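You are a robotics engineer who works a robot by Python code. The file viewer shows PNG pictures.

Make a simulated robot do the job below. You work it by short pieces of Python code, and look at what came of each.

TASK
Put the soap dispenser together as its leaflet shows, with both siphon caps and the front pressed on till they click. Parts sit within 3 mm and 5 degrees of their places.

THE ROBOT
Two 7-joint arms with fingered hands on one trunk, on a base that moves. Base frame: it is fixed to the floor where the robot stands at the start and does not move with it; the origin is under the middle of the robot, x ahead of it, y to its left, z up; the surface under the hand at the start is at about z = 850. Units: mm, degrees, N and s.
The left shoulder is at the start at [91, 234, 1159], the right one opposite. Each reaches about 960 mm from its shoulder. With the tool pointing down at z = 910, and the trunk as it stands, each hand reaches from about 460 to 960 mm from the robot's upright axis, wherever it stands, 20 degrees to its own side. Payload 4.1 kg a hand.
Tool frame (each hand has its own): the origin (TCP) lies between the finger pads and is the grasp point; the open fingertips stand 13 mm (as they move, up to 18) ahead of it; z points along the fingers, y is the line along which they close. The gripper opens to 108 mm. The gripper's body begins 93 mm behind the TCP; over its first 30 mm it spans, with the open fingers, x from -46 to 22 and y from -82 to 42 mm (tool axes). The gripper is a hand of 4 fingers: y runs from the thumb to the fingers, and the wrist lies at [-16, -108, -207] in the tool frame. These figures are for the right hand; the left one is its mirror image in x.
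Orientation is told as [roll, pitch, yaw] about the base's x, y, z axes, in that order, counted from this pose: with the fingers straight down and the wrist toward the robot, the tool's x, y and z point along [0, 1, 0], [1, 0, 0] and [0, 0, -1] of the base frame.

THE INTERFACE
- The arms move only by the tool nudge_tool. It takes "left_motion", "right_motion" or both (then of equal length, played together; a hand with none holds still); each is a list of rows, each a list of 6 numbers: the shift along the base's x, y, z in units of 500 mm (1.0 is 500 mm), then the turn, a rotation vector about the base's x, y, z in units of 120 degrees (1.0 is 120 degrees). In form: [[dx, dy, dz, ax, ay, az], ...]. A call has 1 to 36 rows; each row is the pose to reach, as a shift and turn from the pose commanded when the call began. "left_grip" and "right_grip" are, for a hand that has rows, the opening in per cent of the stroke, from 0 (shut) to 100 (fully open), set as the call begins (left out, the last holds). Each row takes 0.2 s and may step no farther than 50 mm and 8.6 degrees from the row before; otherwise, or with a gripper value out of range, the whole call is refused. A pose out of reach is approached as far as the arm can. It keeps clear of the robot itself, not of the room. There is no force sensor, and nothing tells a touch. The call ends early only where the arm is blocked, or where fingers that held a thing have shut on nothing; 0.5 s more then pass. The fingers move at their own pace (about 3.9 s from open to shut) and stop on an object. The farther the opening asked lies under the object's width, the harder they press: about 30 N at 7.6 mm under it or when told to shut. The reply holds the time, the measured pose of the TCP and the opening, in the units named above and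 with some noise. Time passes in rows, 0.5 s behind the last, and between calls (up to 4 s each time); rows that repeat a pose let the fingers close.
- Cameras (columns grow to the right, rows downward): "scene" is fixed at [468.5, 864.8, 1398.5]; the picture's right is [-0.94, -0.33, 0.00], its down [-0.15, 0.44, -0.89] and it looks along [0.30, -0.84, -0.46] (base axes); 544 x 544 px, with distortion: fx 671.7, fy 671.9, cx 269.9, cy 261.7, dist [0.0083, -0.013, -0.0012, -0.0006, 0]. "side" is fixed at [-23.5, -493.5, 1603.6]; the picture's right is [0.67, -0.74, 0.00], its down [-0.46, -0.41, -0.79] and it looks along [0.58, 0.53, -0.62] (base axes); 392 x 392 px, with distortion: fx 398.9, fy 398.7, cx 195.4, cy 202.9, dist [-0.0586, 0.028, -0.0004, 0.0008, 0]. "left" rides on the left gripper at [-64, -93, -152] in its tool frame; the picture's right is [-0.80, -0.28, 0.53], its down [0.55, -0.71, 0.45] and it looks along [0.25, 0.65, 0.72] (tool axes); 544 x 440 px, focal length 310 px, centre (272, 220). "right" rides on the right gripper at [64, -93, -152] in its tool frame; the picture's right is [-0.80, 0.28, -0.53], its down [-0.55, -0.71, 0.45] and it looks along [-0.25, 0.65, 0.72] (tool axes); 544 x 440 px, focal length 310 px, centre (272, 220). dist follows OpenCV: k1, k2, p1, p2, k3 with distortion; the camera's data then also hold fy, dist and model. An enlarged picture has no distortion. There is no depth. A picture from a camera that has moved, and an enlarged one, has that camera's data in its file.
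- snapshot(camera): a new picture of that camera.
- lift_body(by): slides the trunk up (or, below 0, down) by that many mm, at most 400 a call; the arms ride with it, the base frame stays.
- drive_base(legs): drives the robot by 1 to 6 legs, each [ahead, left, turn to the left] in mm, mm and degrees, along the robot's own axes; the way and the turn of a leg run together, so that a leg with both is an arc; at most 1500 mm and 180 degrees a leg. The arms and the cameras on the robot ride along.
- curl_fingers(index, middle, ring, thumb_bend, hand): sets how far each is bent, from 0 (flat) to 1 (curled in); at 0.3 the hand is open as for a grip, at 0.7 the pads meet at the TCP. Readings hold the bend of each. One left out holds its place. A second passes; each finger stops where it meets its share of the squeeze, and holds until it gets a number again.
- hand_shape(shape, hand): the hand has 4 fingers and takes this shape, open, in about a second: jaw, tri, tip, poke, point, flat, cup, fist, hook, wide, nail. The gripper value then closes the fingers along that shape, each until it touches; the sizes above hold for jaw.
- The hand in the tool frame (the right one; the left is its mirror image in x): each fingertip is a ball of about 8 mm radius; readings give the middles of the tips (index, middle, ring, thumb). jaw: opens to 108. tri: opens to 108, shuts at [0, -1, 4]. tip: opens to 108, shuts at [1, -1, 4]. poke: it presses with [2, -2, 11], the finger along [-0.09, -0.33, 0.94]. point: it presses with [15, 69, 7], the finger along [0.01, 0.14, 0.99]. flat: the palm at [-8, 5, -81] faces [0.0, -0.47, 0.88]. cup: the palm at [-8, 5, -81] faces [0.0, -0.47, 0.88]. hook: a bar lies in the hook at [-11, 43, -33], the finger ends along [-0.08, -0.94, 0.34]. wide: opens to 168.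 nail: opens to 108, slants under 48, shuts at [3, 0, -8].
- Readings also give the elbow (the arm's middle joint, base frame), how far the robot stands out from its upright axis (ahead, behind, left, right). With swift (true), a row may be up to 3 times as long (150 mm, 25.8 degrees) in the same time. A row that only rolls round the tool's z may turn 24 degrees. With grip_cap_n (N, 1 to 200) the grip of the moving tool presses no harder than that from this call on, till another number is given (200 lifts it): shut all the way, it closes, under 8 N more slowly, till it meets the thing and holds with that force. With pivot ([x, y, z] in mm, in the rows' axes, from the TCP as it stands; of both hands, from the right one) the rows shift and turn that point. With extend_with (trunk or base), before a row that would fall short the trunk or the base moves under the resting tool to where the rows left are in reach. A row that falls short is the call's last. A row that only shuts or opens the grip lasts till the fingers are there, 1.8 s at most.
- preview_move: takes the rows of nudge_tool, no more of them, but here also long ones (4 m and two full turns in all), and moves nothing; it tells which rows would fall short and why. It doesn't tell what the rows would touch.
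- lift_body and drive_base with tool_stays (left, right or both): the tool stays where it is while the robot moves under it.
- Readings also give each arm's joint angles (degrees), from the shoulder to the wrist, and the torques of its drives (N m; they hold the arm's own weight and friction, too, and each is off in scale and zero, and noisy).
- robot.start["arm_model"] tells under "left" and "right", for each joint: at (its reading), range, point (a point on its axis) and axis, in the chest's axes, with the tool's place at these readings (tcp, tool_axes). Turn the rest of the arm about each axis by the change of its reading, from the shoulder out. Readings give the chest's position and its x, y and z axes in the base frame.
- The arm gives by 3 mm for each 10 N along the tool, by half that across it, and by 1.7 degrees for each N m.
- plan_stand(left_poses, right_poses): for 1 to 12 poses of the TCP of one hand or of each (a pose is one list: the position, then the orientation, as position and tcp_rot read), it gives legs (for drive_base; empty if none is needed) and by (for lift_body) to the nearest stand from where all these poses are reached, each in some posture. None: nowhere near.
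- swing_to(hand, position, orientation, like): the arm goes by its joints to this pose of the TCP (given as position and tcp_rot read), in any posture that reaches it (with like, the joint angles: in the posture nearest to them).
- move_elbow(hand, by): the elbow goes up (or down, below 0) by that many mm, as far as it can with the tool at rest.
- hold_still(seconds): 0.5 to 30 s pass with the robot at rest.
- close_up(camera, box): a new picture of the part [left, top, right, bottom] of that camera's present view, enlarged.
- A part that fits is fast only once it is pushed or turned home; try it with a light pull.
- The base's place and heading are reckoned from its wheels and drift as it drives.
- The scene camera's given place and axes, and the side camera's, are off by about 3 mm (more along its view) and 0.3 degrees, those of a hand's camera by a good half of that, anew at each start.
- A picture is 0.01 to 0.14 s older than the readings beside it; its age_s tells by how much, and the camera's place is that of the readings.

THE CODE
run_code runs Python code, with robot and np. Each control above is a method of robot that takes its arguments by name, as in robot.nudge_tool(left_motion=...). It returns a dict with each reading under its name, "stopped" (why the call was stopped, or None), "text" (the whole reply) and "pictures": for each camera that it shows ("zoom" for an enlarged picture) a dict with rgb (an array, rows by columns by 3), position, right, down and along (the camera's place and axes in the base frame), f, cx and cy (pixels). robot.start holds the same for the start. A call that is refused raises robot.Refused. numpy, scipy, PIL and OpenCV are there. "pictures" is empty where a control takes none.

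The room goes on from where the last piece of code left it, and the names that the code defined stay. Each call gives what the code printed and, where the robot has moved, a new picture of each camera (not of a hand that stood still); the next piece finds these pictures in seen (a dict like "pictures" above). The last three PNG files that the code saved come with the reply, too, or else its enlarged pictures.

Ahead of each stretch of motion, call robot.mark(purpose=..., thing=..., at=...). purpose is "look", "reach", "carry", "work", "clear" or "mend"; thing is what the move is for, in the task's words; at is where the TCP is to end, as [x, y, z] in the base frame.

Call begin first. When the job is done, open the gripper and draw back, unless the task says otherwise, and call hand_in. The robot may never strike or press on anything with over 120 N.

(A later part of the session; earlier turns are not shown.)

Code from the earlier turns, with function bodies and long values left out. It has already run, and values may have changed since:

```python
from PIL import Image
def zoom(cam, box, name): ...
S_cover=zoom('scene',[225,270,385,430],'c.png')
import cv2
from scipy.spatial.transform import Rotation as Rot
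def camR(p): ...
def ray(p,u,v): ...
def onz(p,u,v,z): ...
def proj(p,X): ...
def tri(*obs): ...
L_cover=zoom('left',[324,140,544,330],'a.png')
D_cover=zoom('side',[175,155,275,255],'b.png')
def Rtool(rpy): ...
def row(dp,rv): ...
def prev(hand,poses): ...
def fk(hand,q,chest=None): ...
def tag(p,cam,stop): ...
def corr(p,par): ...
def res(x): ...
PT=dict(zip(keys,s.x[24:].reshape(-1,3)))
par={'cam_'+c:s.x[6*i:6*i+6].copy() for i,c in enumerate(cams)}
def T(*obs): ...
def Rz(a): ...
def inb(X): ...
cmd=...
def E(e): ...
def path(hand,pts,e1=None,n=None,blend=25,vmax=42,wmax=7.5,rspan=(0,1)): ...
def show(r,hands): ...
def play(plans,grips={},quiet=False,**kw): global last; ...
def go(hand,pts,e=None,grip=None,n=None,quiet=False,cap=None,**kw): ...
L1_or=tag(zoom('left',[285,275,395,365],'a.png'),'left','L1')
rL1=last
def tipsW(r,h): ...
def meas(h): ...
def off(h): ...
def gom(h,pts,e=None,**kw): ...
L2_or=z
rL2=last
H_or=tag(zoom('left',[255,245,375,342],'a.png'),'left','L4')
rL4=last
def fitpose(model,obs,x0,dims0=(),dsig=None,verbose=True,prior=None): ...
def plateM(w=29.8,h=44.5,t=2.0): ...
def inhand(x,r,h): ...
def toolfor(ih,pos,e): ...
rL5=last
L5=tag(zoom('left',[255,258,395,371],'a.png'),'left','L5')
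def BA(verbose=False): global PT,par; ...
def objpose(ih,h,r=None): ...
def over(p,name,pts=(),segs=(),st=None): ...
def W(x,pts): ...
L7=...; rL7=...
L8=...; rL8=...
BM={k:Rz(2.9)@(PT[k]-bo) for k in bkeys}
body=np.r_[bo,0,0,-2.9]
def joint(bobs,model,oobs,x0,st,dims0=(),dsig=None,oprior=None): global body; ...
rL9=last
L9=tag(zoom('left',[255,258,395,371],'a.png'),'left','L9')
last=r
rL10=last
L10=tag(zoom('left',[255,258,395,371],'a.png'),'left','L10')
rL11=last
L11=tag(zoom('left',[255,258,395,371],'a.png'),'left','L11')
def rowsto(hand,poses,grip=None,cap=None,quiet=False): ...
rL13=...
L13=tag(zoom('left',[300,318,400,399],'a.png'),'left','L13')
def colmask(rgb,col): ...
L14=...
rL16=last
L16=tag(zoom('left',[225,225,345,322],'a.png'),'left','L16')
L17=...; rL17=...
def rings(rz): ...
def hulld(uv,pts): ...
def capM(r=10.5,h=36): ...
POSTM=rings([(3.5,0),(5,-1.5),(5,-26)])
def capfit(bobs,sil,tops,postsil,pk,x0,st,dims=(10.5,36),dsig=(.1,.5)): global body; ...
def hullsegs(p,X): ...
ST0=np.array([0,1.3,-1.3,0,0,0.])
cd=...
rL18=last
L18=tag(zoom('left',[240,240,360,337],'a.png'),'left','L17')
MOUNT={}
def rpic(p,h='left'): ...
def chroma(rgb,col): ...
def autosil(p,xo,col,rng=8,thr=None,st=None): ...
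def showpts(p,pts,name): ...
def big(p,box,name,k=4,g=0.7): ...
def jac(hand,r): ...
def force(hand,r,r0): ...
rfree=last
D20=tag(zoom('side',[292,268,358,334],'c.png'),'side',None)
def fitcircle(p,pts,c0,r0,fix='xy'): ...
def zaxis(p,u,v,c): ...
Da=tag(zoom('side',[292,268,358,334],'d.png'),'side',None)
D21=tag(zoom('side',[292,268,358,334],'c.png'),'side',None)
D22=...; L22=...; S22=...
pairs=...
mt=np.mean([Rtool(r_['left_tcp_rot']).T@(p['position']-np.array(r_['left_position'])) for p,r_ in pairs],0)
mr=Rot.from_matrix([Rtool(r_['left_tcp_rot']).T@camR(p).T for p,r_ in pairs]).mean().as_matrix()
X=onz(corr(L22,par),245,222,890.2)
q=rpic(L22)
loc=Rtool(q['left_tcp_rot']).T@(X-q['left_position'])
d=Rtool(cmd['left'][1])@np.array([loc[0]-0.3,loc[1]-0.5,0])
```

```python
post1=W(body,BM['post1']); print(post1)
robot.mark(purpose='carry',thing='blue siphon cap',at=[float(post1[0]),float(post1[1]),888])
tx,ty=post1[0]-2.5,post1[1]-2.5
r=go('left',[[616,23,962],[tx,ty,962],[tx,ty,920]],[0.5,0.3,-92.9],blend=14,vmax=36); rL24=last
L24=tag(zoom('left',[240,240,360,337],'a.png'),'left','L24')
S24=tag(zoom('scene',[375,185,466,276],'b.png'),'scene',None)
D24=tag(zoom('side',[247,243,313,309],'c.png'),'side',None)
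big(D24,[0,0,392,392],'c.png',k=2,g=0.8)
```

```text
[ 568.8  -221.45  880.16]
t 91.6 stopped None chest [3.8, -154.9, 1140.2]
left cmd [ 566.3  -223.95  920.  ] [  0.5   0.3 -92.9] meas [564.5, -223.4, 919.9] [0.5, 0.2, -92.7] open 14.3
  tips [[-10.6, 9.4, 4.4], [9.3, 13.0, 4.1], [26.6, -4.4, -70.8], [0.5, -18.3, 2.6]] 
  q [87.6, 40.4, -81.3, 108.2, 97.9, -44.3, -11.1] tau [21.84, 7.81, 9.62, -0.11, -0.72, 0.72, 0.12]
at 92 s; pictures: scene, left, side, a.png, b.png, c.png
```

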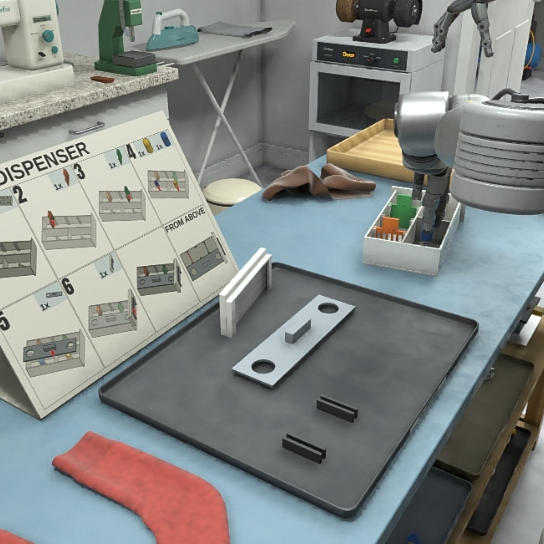

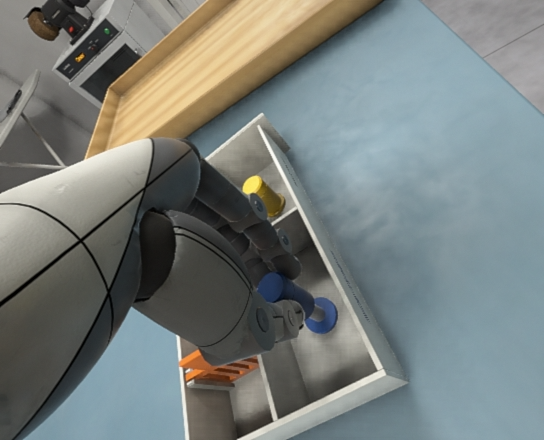

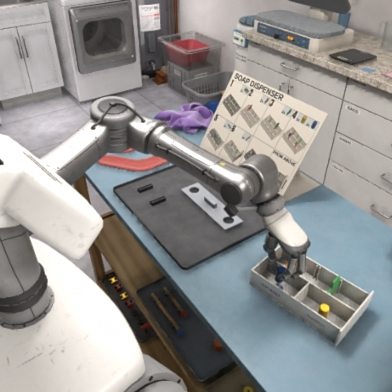

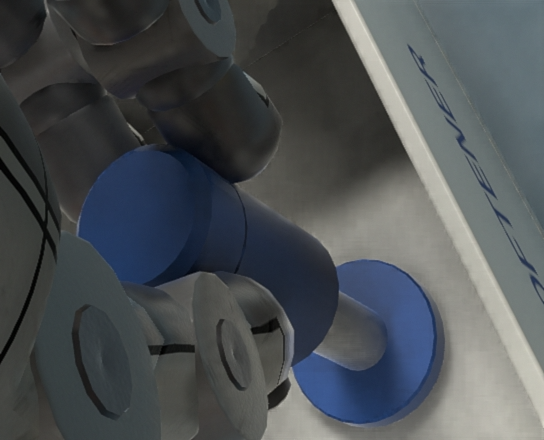

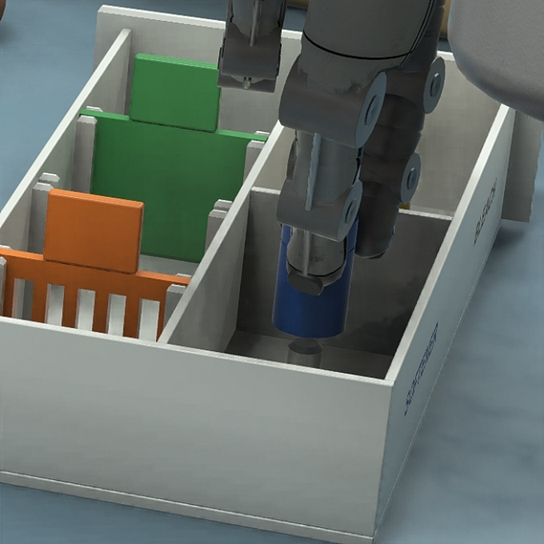

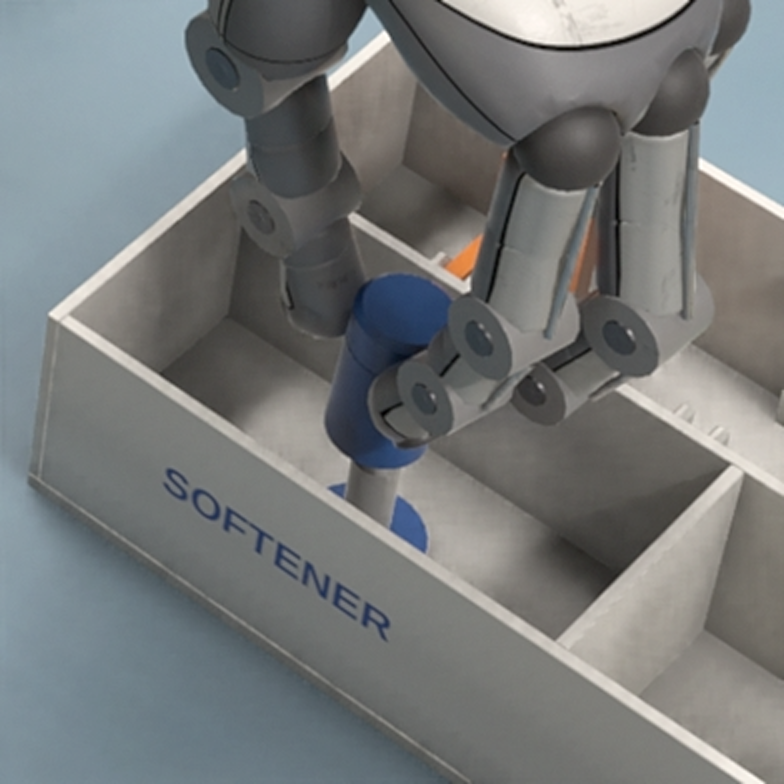

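```python
b24=[('post1',S24,305,344),('body_rear_near',S24,390,386),('flange_far',S24,101,4),('body_rear_near',D24,24,156.5),('body_T',D24,371,232),
('post1',D22,101,153),('body_rear_far',D22,113.5,38),('flange_far',D22,387,184),('flange_near',D22,288,296)]
silB=[(77,232),(90,190),(123,155),(156,144),(190,153),(255,198),(305,230),(330,257),(339,290),(331,328),(305,358)]
sil=[(L24,silB),(S24,[(273,320),(282,230),(344,322),(355,230),(309,338)]),
(D24,[(162.5,210),(174.5,156),(200,136),(219,143),(192,234)])]
ps=[(L24,[(342,293),(372,309),(316,353),(345,368)]),(D24,[(175,236),(173,248),(199,240),(195,261)])]
xs,cd2=capfit(b24,sil,[(L24,137,217)],ps,'post1',np.array([568,-221,923,0,0.]),'L24',cd,(.05,.2))
for (p,pts),n in zip(sil,['a.png','b.png','c.png']):
    over(p,n,segs=hullsegs(p,W(xs,capM(*cd)))+hullsegs(p,W(body,POSTM+BM['post1'])))
def rcmd(h='left'): return {h+'_position':cmd[h][0],h+'_tcp_rot':cmd[h][1]}
post1=W(body,BM['post1']); ihc=inhand(xs,rcmd(),'left'); tp,te=toolfor(ihc,post1+[0,0,39],[0,0,0]); print(tp,te)
```

```text
body [ 603.54 -163.98  901.06    0.      0.     -2.89] stop [-0.09  1.81 -0.27  0.   -0.02 -0.01] 
cap [ 568.37 -222.61  923.66    2.84   -0.03   10.43   36.2 ] rms 1.2701292691633617 max 8.865492233486634
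cap bottom - post top [-0.48  1.34  7.34]
[ 566.79 -223.67  915.57] [  0.61  -2.54 -92.9 ]
at 92 s; pictures: a.png, b.png, c.png
```

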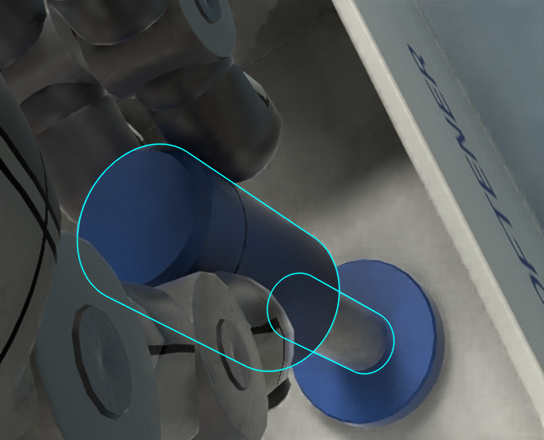

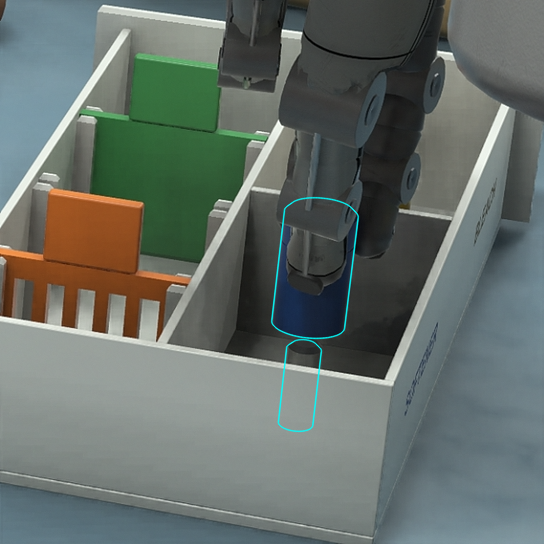

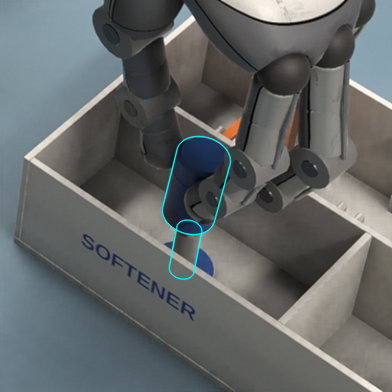

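```python
p0,e0=cmd['left']
poses=[(p0+(tp-p0)*s,e0+(te-e0)*s) for s in (0.4,0.8,1)]+[(tp+[0,0,-z],te) for z in [1,2.5,4,6,9,13,17,21,23]]
r=rowsto('left',poses); print('F',force('left',last,rL24)); rfree=last
L25=tag(zoom('left',[240,240,360,337],'a.png'),'left','L25')
D25=tag(zoom('side',[247,243,313,309],'c.png'),'side',None)
```

```text
t 94.5 stopped None chest [3.7, -154.6, 1140.3]
left cmd [ 566.79 -223.67  892.57] [  0.61  -2.54 -92.9 ] meas [567.3, -224.1, 891.4] [0.6, -2.4, -92.8] open 14.3
  tips [[-9.0, 9.6, 4.3], [9.4, 14.1, 4.4], [26.6, -4.4, -70.8], [0.5, -18.3, 2.6]] 
  q [83.8, 40.1, -81.7, 107.8, 95.3, -41.1, -12.7] tau [22.17, 6.89, 9.95, -0.2, -0.94, 0.91, 0.13]
F [-0.92  1.19  0.33]
at 95 s; pictures: scene, left, side, a.png, c.png
```

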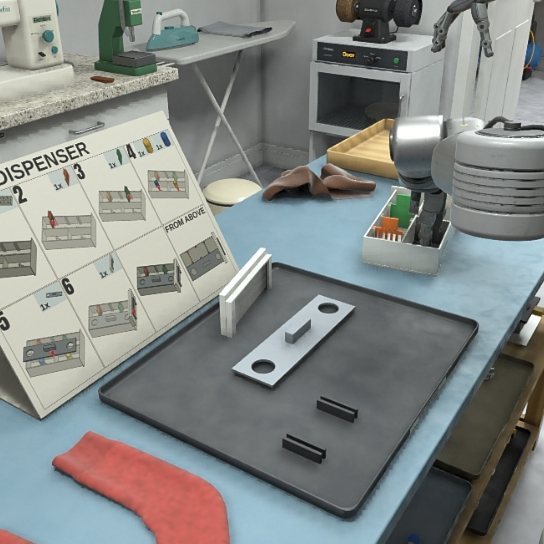

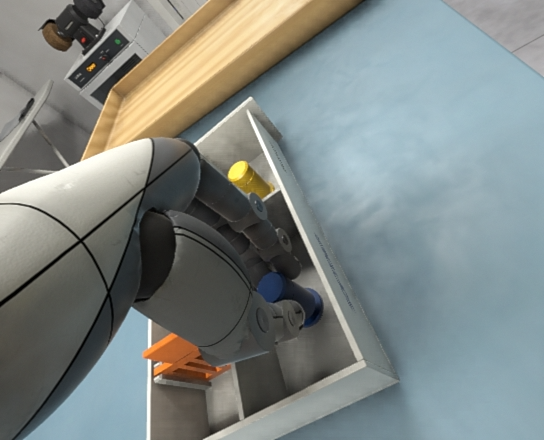

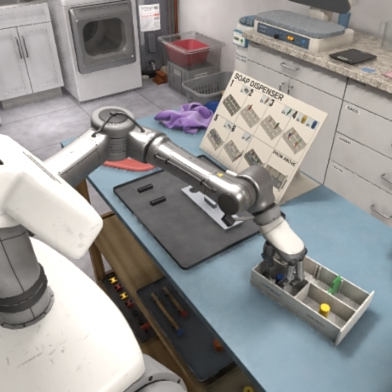

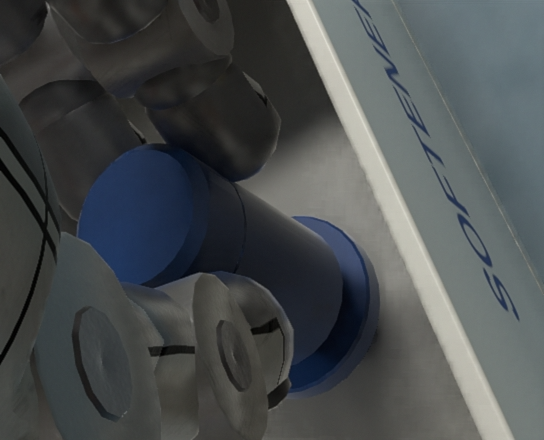

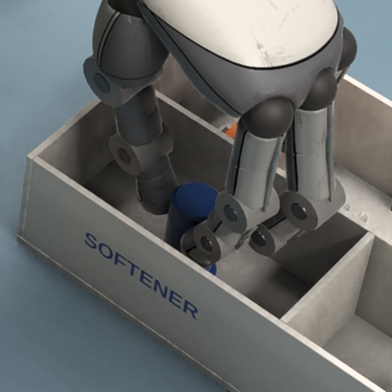

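```python
robot.mark(purpose='work',thing='blue siphon cap',at=[566.8,-223.7,888])
r=go('left',[566.8,-223.7,877.5],n=7,cap=22); F=force('left',last,rfree); print('F',F)
La=tag(zoom('left',[240,240,360,337],'a.png'),'left','L25')
Da=tag(zoom('side',[247,243,313,309],'c.png'),'side',None)
Sa=tag(zoom('scene',[375,195,466,286],'b.png'),'scene',None)
if F[2]>13:
    r=go('left',[566.8,-223.7,891.5],n=5); print('F',force('left',last,rfree))
    Lb=tag(zoom('left',[240,240,360,337],'a.png'),'left','L25')
    Db=tag(zoom('side',[247,243,313,309],'c.png'),'side',None)
    Sb=tag(zoom('scene',[375,195,466,286],'b.png'),'scene',None)
    for a,b,n in [(La,Lb,'a.png'),(Sa,Sb,'b.png'),(Da,Db,'c.png')]: Image.fromarray(np.hstack([a['rgb'],b['rgb']])).save(n)
```

```text
t 96.4 stopped None chest [1.0, -153.1, 1140.7]
left cmd [ 566.8 -223.7  877.5] [  0.61  -2.54 -92.9 ] meas [566.7, -223.4, 885.6] [0.9, -2.7, -92.9] open 11.0
  tips [[-9.3, 7.3, 3.7], [9.4, 12.0, 2.7], [26.6, -4.4, -70.8], [-0.4, -15.9, 3.2]] 
  q [83.1, 39.8, -82.0, 107.7, 94.3, -40.6, -12.6] tau [14.63, 4.94, 3.88, -1.99, -0.87, -0.28, -0.16]
F [-3.23  2.81 16.45]
t 97.9 stopped None chest [3.2, -153.3, 1140.7]
left cmd [ 566.8 -223.7  891.5] [  0.61  -2.54 -92.9 ] meas [566.5, -225.4, 891.0] [0.6, -2.5, -92.7] open 10.0
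  tips [[-10.1, 6.7, 4.4], [10.2, 12.3, 4.0], [26.6, -4.4, -70.8], [-0.4, -15.9, 3.2]] 
  q [83.5, 40.1, -81.5, 107.9, 94.8, -41.2, -12.4] tau [22.46, 7.41, 10.55, -0.44, -0.73, 0.99, 0.06]
F [ 0.66 -0.37 -1.27]
at 98 s; pictures: scene, left, side, a.png, b.png, c.png
```

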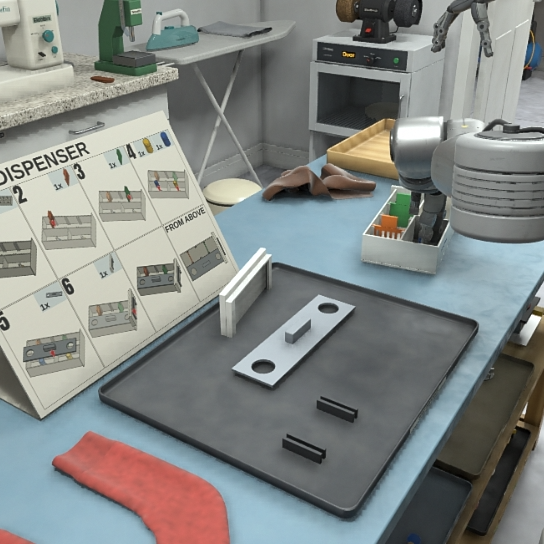

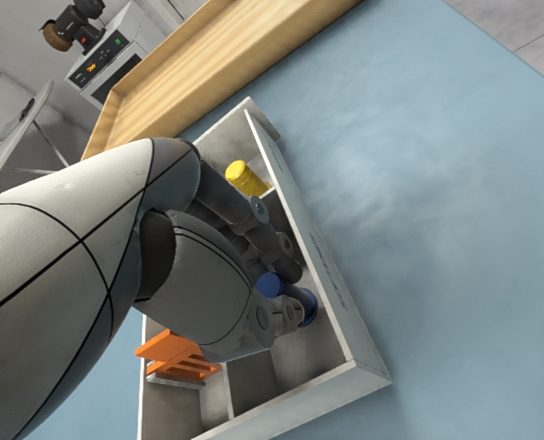

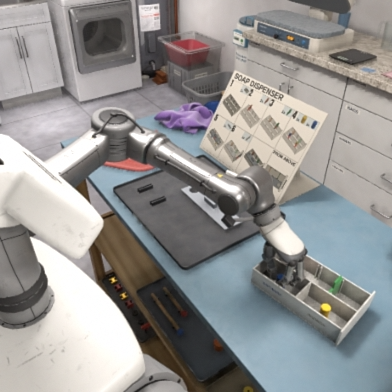

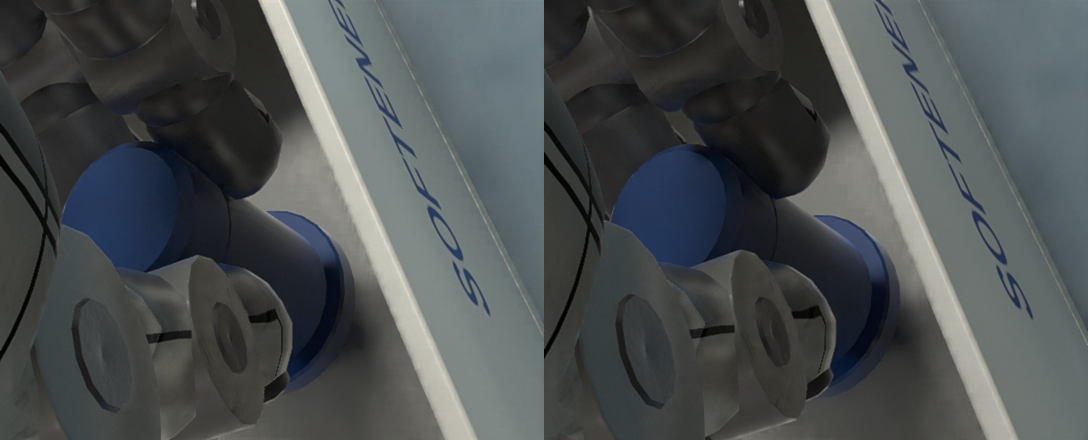

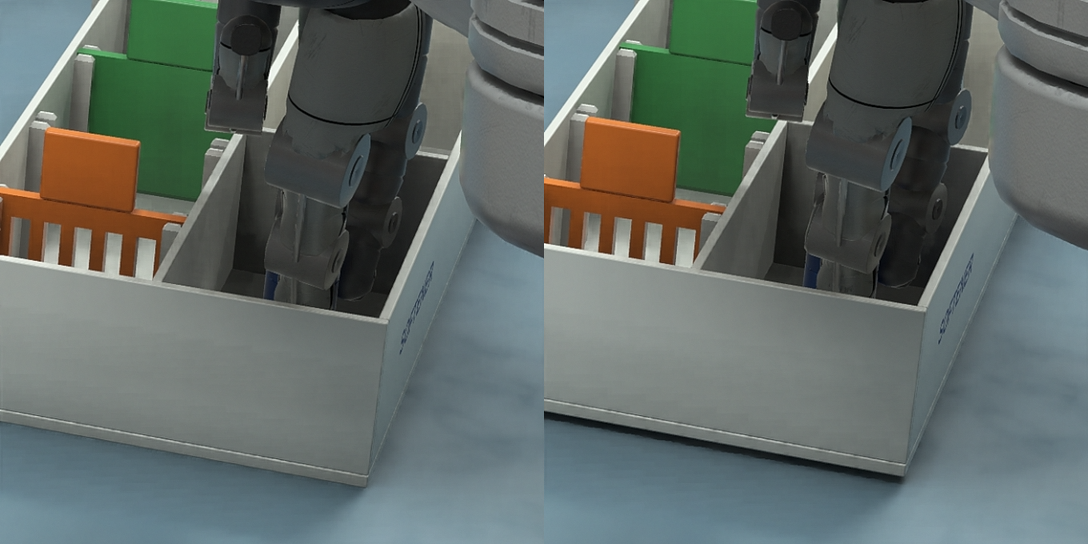

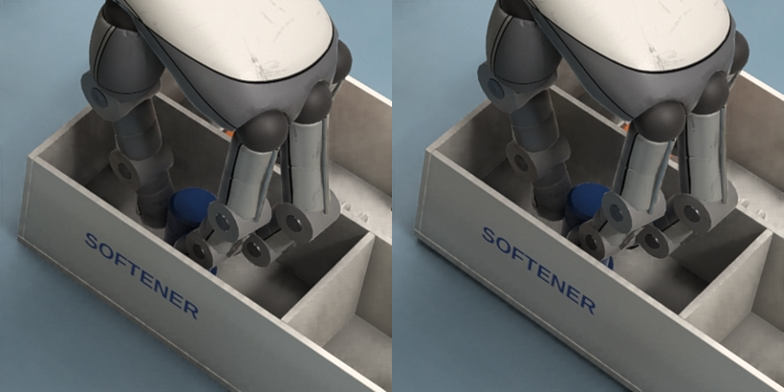

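```python
cc=np.mean([PT['cov%d'%i] for i in (1,2,3,4)],0); d=PT['cov1']+PT['cov2']-PT['cov3']-PT['cov4']; cyaw=np.degrees(np.arctan2(-d[0],d[1])); print(cc,cyaw)
inc=lambda X:Rz(-cyaw)@(X-cc)
for i in (1,2,3,4): print(inc(PT['cov%d'%i]))
q=corr(S_cover,par)
print('holes',inc(onz(q,130,328,cc[2])),inc(onz(q,351,129,cc[2])))
print('handle',[inc(T(*o)[0]) for o in [[(S_cover,204,207),(L_cover,203,309),(D_cover,126,156)],[(S_cover,231,218),(L_cover,211,328),(D_cover,114,161)],[(S_cover,292,165),(L_cover,298,301),(D_cover,152,196)]]])
Sc1=tag(zoom('scene',[222,315,313,406],'a.png'),'scene',None)
Sc2=tag(zoom('scene',[275,270,366,361],'b.png'),'scene',None)
Sl=tag(zoom('scene',[155,198,246,289],'c.png'),'scene',None)
```

```text
[700.52 103.82 863.74] -13.944757670270594
[ 32.13 114.94   0.69]
[-32.13 114.71   0.17]
[ -32.21 -114.73   -0.46]
[  32.21 -114.91   -0.39]
holes [ 0.22 88.03  0.  ] [  0.16 -87.81   0.  ]
handle [array([ 5.42, 24.43, 18.49]), array([-6.68, 23.91, 18.14]), array([ -5.72, -24.94,  16.56])]
at 98 s; pictures: a.png, b.png, c.png
```

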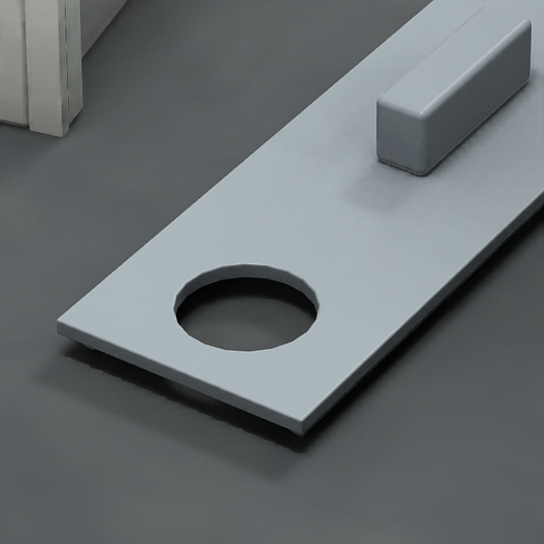

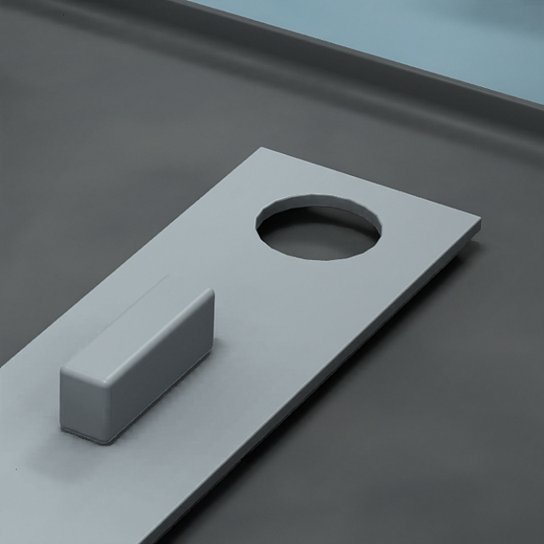

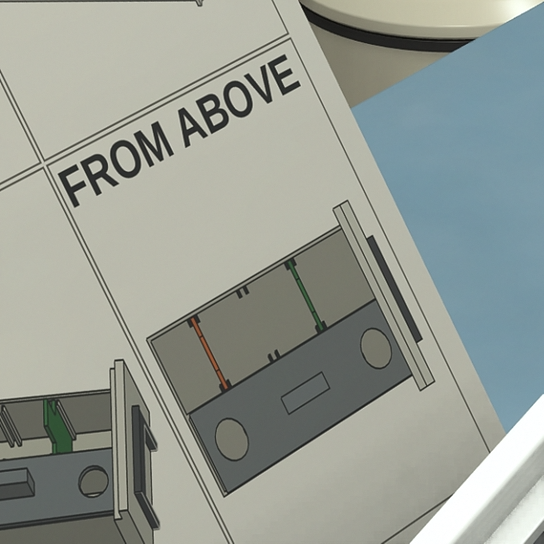

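```python
src=np.float32([(147,340),(224,498),(193,320),(225,388),(290,263),(321,327),(242,292),(274,357),(341,227),(412,377)])
dst=np.float32([(0,65),(0,-65),(49.9,59.5),(49.9,4.7),(165.3,59.5),(165.3,4.7),(107.6,59.5),(107.6,4.7),(233,65),(233,-65)])
H,_=cv2.findHomography(src,dst)
f=lambda pts:cv2.perspectiveTransform(np.float32(pts)[None],H)[0]
print(f(src)-dst); print(f([(232,439),(376,348),(305,393),(187,415),(227,495),(333,207),(419,391),(347,201),(434,384)]))
A=np.array([[3,0,30],[0,-3,270],[0,0,1.]])
Image.fromarray(cv2.warpPerspective(Sl['rgb'],A@H,(860,540),flags=cv2.INTER_CUBIC)).save('a.png')
big(Sc1,[40,280,400,480],'b.png',k=3,g=0.5)
```

```text
[[ 0.23 -0.67]
 [ 0.28  0.1 ]
 [-0.11  0.46]
 [-0.93 -0.44]
 [ 0.51  0.6 ]
 [ 0.95  0.97]
 [-0.46  0.01]
 [ 0.25  0.18]
 [-0.34 -0.76]
 [-0.39 -0.46]]
[[ 32.99 -30.93]
 [210.36 -30.83]
 [120.75 -30.96]
 [  3.3    1.93]
 [  4.23 -64.23]
 [234.14  80.8 ]
 [232.98 -77.83]
 [251.04  79.42]
 [251.55 -79.72]]
at 98 s; pictures: a.png, b.png
```

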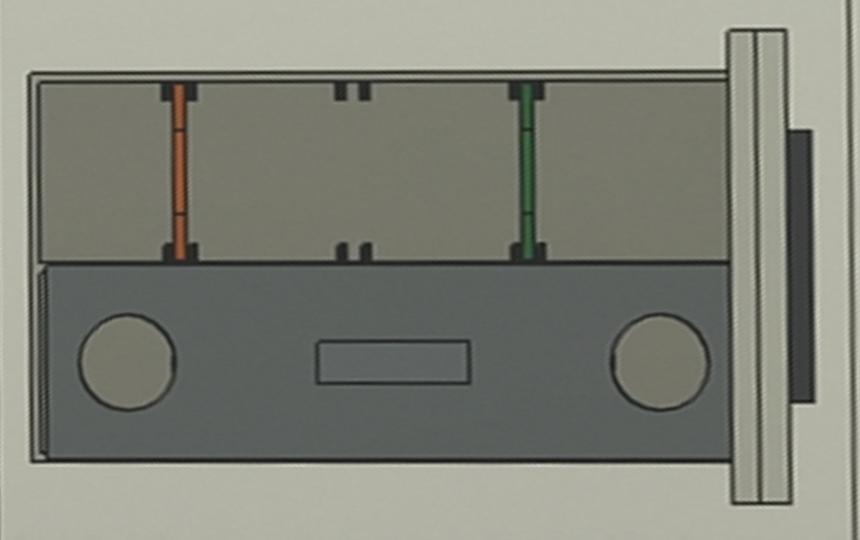

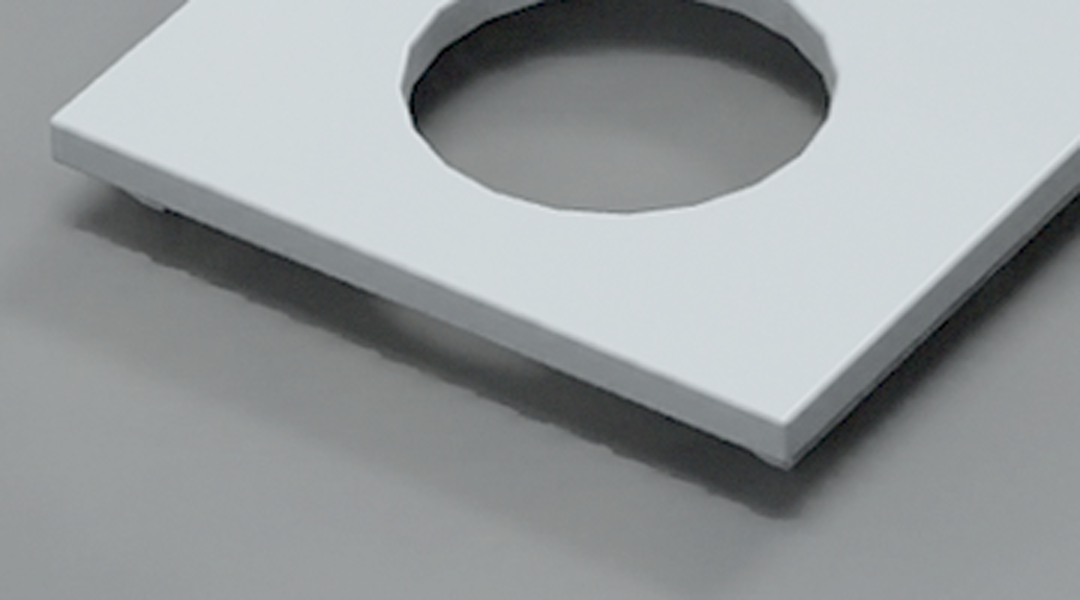

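```python
r=go('left',[566.3,-223.7,886.8],n=2,quiet=True)
robot.mark(purpose='clear',thing='blue siphon cap',at=[566,-224,960])
r=go('left',[566.3,-223.7,887.3],grip=34,n=3)
if last['left_opening']>26:
    robot.mark(purpose='reach',thing='cover',at=[float(cc[0]),float(cc[1]),879])
    gx,gy=cc[0]-0.5,cc[1]-1.5
    pl=path('left',[[566.3,-223.7,962],[gx,gy,962],[gx,gy,910]],[0,0,cyaw],blend=16,rspan=(0.13,0.9))
    t=robot.preview_move(left_motion=pl[0])['text']; print(t)
    if t.startswith('every'):
        r=play({'left':pl},{'left':30})
        L26=tag(zoom('left',[215,220,415,382],'a.png'),'left','L26'); par['st_L26']=ST0
        xcov=np.r_[cc,0,0,cyaw]
        over(L26,'a.png',W(xcov,[[sx*6,sy*25,z] for sx in (1,-1) for sy in (1,-1) for z in (0,18)]))
        S26=tag(zoom('scene',[255,270,346,361],'b.png'),'scene',None)
        D26=tag(zoom('side',[245,230,375,360],'c.png'),'side',None)
```

```text
t 101.4 stopped None chest [3.6, -154.0, 1142.5]
left cmd [ 566.3 -223.7  887.3] [  0.61  -2.54 -92.9 ] meas [567.2, -224.0, 886.8] [0.6, -2.4, -92.8] open 36.6
  tips [[-8.8, 25.1, 3.9], [9.6, 24.7, 3.2], [27.3, -7.0, -60.0], [2.4, -25.3, 3.4]] 
  q [83.8, 40.0, -82.6, 107.8, 95.0, -40.3, -12.6] tau [22.54, 6.69, 10.35, -0.28, -0.78, 0.77, 0.1]
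every row is in reach
left fingertips at the last pose, as now bent (base frame): [[722.0, 87.0, 905.0], [726.0, 105.0, 905.0], [699.0, 130.0, 969.0], [676.0, 110.0, 906.0]]
t 105.4 stopped None chest [3.5, -153.7, 1139.9]
left cmd [700.02 102.32 910.  ] [  0.     0.   -13.94] meas [698.9, 101.6, 909.9] [0.1, 0.3, -13.7] open 29.7
  tips [[-8.1, 23.7, 3.8], [9.2, 23.0, 4.4], [27.9, -8.2, -59.7], [1.2, -22.6, 2.8]] 
  q [76.8, 69.3, -86.1, 110.5, 56.3, -48.5, 60.2] tau [19.8, 9.07, 10.25, -0.7, -1.33, 0.43, 0.17]
at 105 s; pictures: scene, left, side, a.png, b.png, c.png
```

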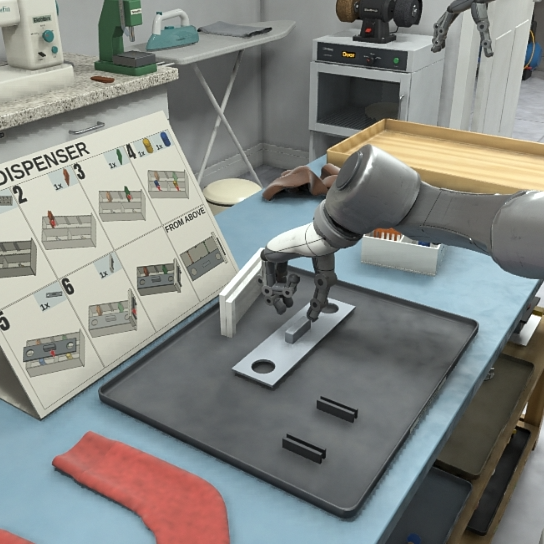

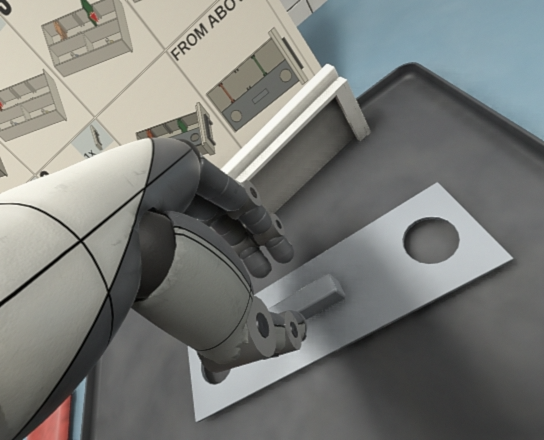

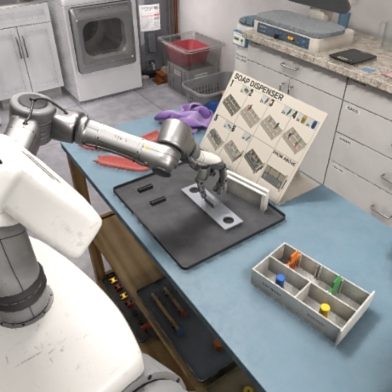

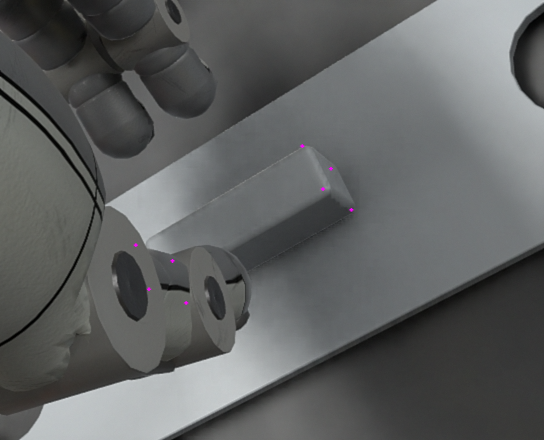

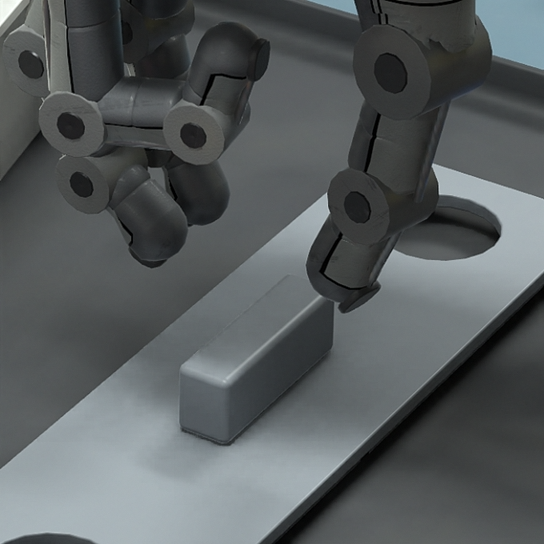

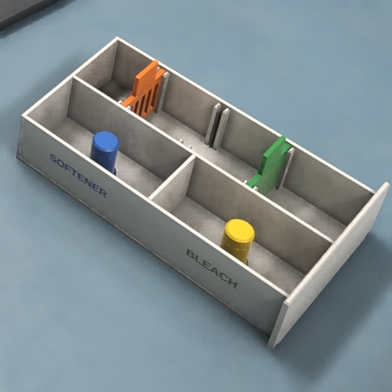

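```python
L26f=tag(zoom('left',[290,50,410,147],'d.png'),'left','L26')
D26a=tag(zoom('side',[245,235,311,301],'b.png'),'side',None)
D26b=tag(zoom('side',[310,280,380,350],'c.png'),'side',None)
Image.fromarray(cv2.resize(np.hstack([D26a['rgb'],D26b['rgb']]),None,fx=2,fy=2,interpolation=cv2.INTER_CUBIC)).save('c.png')
g=[700.6,102.0,879.5]
r=go('left',g,n=4,grip=24); rfree=last
r=go('left',g,grip=0,cap=11,n=1); print(force('left',last,rfree))
z=tag(zoom('left',[215,220,415,382],'a.png'),'left','L26')
z=tag(zoom('scene',[255,270,346,361],'b.png'),'scene',None)
```

```text
t 106.7 stopped None chest [3.6, -153.1, 1137.7]
left cmd [700.6 102.  879.5] [  0.     0.   -13.94] meas [700.1, 101.2, 878.5] [0.2, 0.1, -13.8] open 22.3
  tips [[-8.5, 19.1, 5.2], [9.8, 19.2, 4.1], [27.9, -8.2, -59.7], [1.5, -21.7, 2.4]] 
  q [74.8, 67.8, -88.0, 109.3, 52.2, -46.4, 62.6] tau [19.52, 10.31, 9.99, -0.99, -1.06, 0.38, 0.04]
t 108.2 stopped None chest [3.6, -153.2, 1137.7]
left cmd [700.6 102.  879.5] [  0.     0.   -13.94] meas [699.2, 102.5, 878.6] [0.1, 0.1, -13.7] open 9.2
  tips [[-9.7, 11.6, 4.3], [10.2, 11.0, 4.2], [26.3, -7.3, -66.6], [0.4, -14.4, 2.7]] 
  q [74.8, 67.9, -88.0, 109.2, 52.2, -46.3, 62.5] tau [19.42, 9.46, 9.94, -0.44, -1.29, 0.38, 0.06]
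[-1.    0.26  0.29]
at 108 s; pictures: scene, left, side, c.png, a.png, b.png
```

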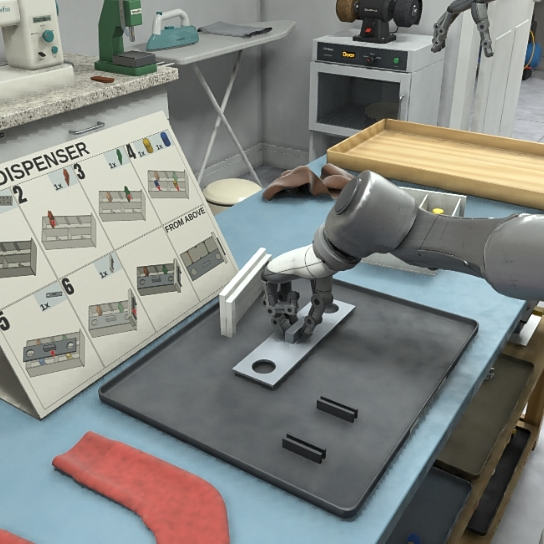

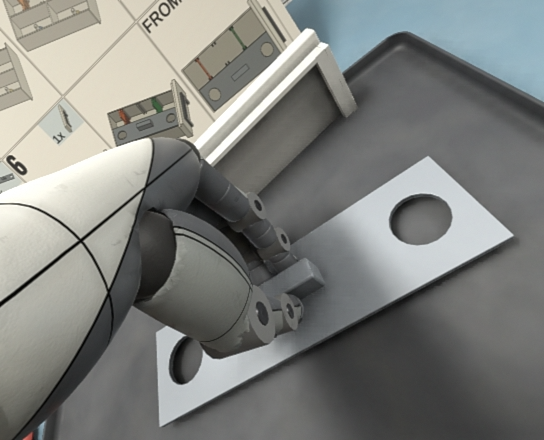

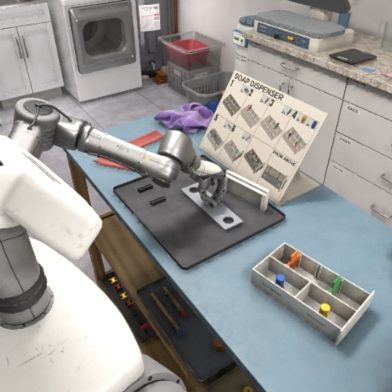

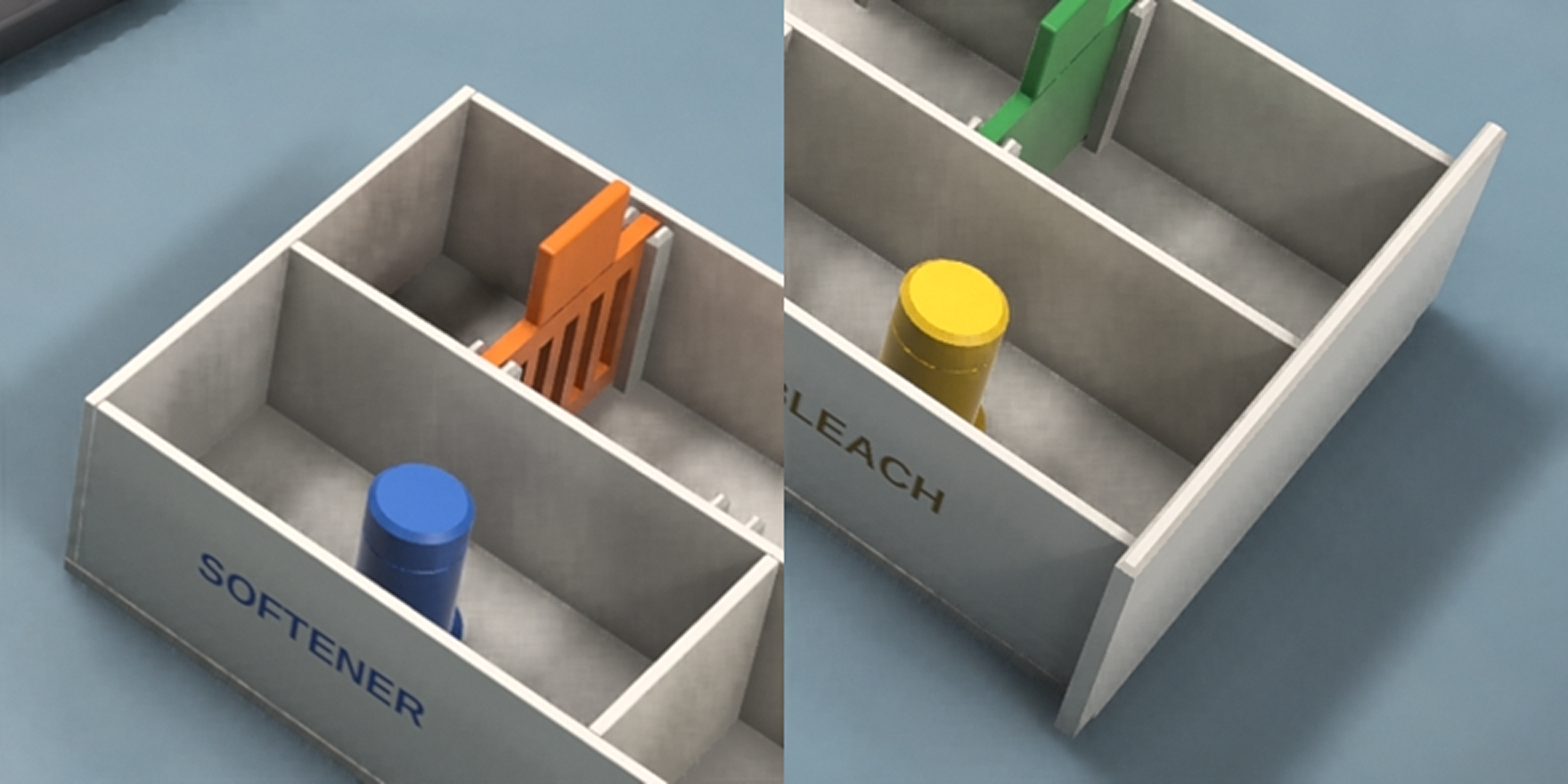

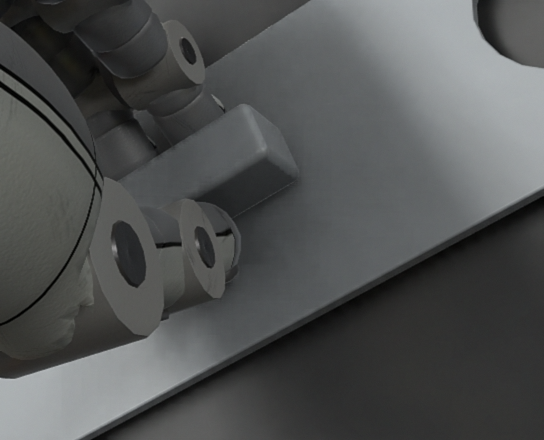

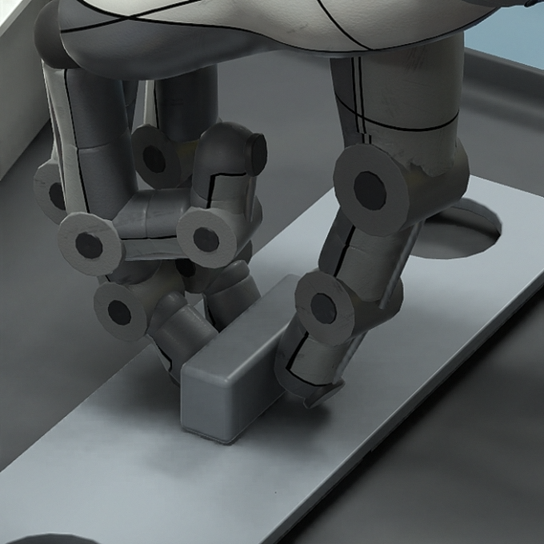

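```python
b26=[('body_rear_far',D26a,233.5,42),('body_rear_near',D26a,42,199.5),('flange_far',D26b,(1506-784)/2,65.5),('flange_near',D26b,(1131-784)/2,287),('body_bot',D26a,32,281)]
_=joint(b26,None,[],np.zeros(6),'X')
print('cap tops',zaxis(D26a,211,249,W(body,BM['post1'])),W(body,BM['post1']),zaxis(D26b,(956-784)/2,148.5,W(body,BM['post2'])),W(body,BM['post2']))
ct=W(body,[-31.9,-120,3.3]); print(ct)
robot.mark(purpose='carry',thing='cover',at=[float(ct[0]),float(ct[1]),920])
tx,ty=ct[0],ct[1]-1.8
pl=path('left',[[700.6,102,965],[tx,ty,965],[tx,ty,935]],[0,0,body[5]],blend=14,rspan=(0.12,0.9),vmax=34)
t=robot.preview_move(left_motion=pl[0]+[pl[0][-1][:2]+[pl[0][-1][2]-0.04]+pl[0][-1][3:]])['text']; print(t)
if t.startswith('every'):
    r=play({'left':pl}); rL27=last
    L27a=tag(zoom('left',[384,125,544,254],'a.png'),'left','L27')
    L27b=tag(zoom('left',[125,311,285,440],'b.png'),'left','L27')
    S27=tag(zoom('scene',[375,180,475,280],'c.png'),'scene',None)
```

```text
body [ 607.24 -164.96  901.06    0.      0.     -3.66] stop [0. 0. 0. 0. 0. 0.] 
obj [0. 0. 0. 0. 0. 0.] rms 0.8561315877311533
    flange_far side [-2.56  0.35]
    body_bot side [0.31 2.42]
cap tops [ 571.88 -222.86  893.09] [ 571.79 -222.66  880.16] [ 564.06 -343.47  893.78] [ 563.78 -342.43  880.37]
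[ 567.73 -282.68  904.36]
every row is in reach
left fingertips at the last pose, as now bent (base frame): [[578.0, -295.0, 909.0], [579.0, -275.0, 910.0], [561.0, -257.0, 980.0], [553.0, -284.0, 911.0]]
t 112.9 stopped None chest [2.9, -154.2, 1142.0]
left cmd [ 567.73 -284.48  935.  ] [ 0.    0.   -3.66] meas [566.7, -284.1, 934.9] [-0.1, 0.0, -3.7] open 8.3
  tips [[-9.7, 11.6, 4.3], [9.3, 12.1, 3.9], [27.3, -4.3, -70.5], [0.4, -14.4, 2.7]] 
  q [93.0, 23.1, -86.3, 112.7, 53.2, -87.0, 109.5] tau [20.9, 7.81, 9.88, -0.31, -1.62, -0.24, 0.15]
at 113 s; pictures: scene, left, side, a.png, b.png, c.png
```

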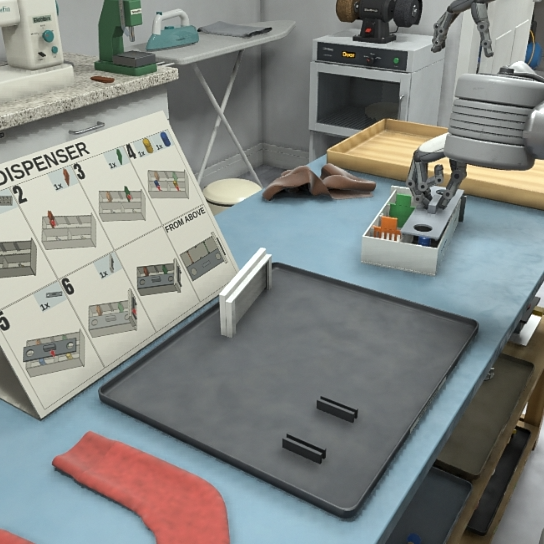

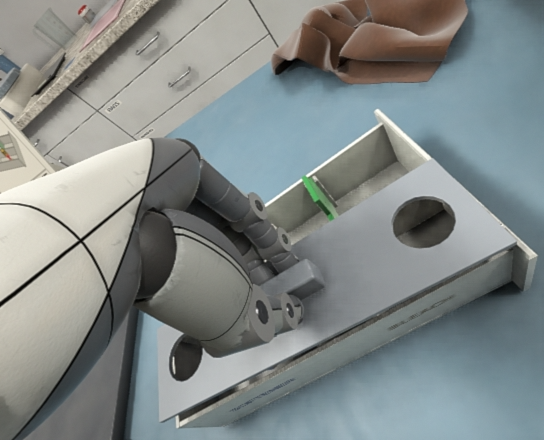

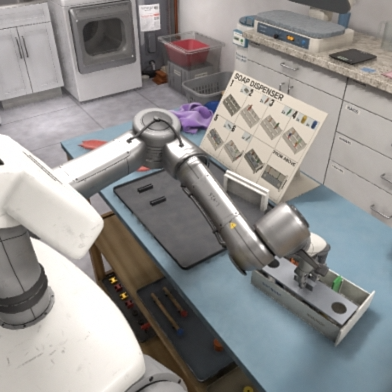

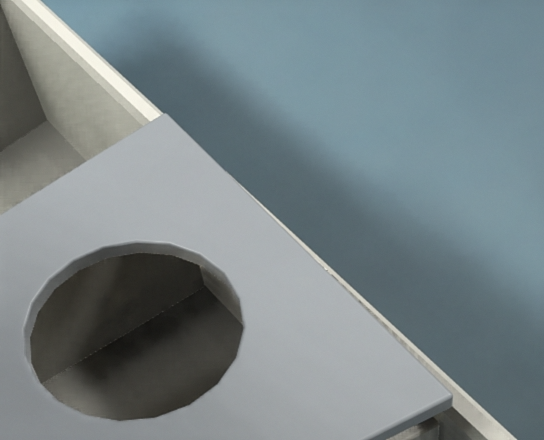

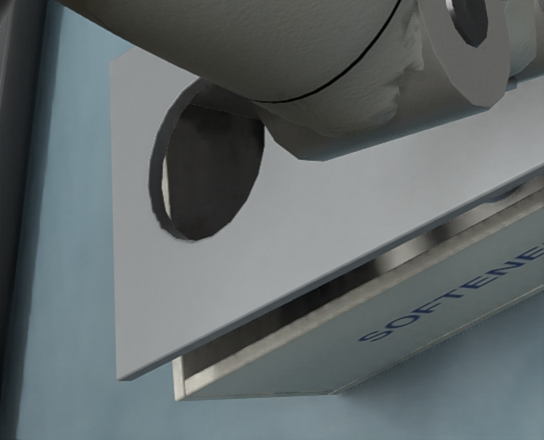

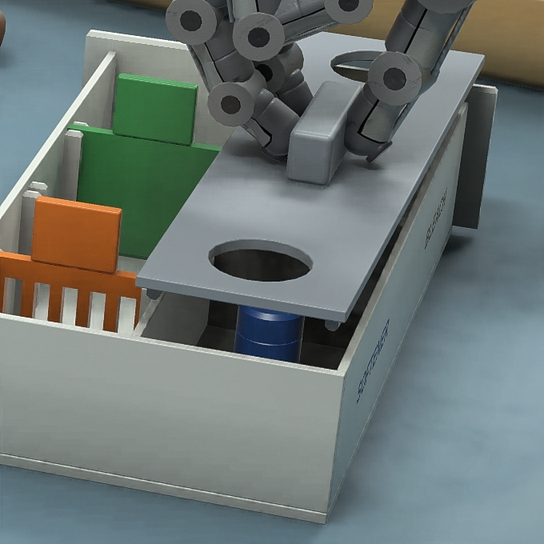

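```python
L27c=tag(zoom('left',[324,100,544,300],'a.png'),'left','L27')
D27a=tag(zoom('side',[245,235,311,301],'c.png'),'side',None)
D27b=tag(zoom('side',[310,280,380,350],'c.png'),'side',None)
Image.fromarray(cv2.resize(np.hstack([D27a['rgb'],D27b['rgb']]),None,fx=2,fy=2,interpolation=cv2.INTER_CUBIC)).save('c.png')
big(S27,[120,260,370,390],'b.png',k=4,g=0.6)
```

```text
at 113 s; pictures: a.png, c.png, b.png
```

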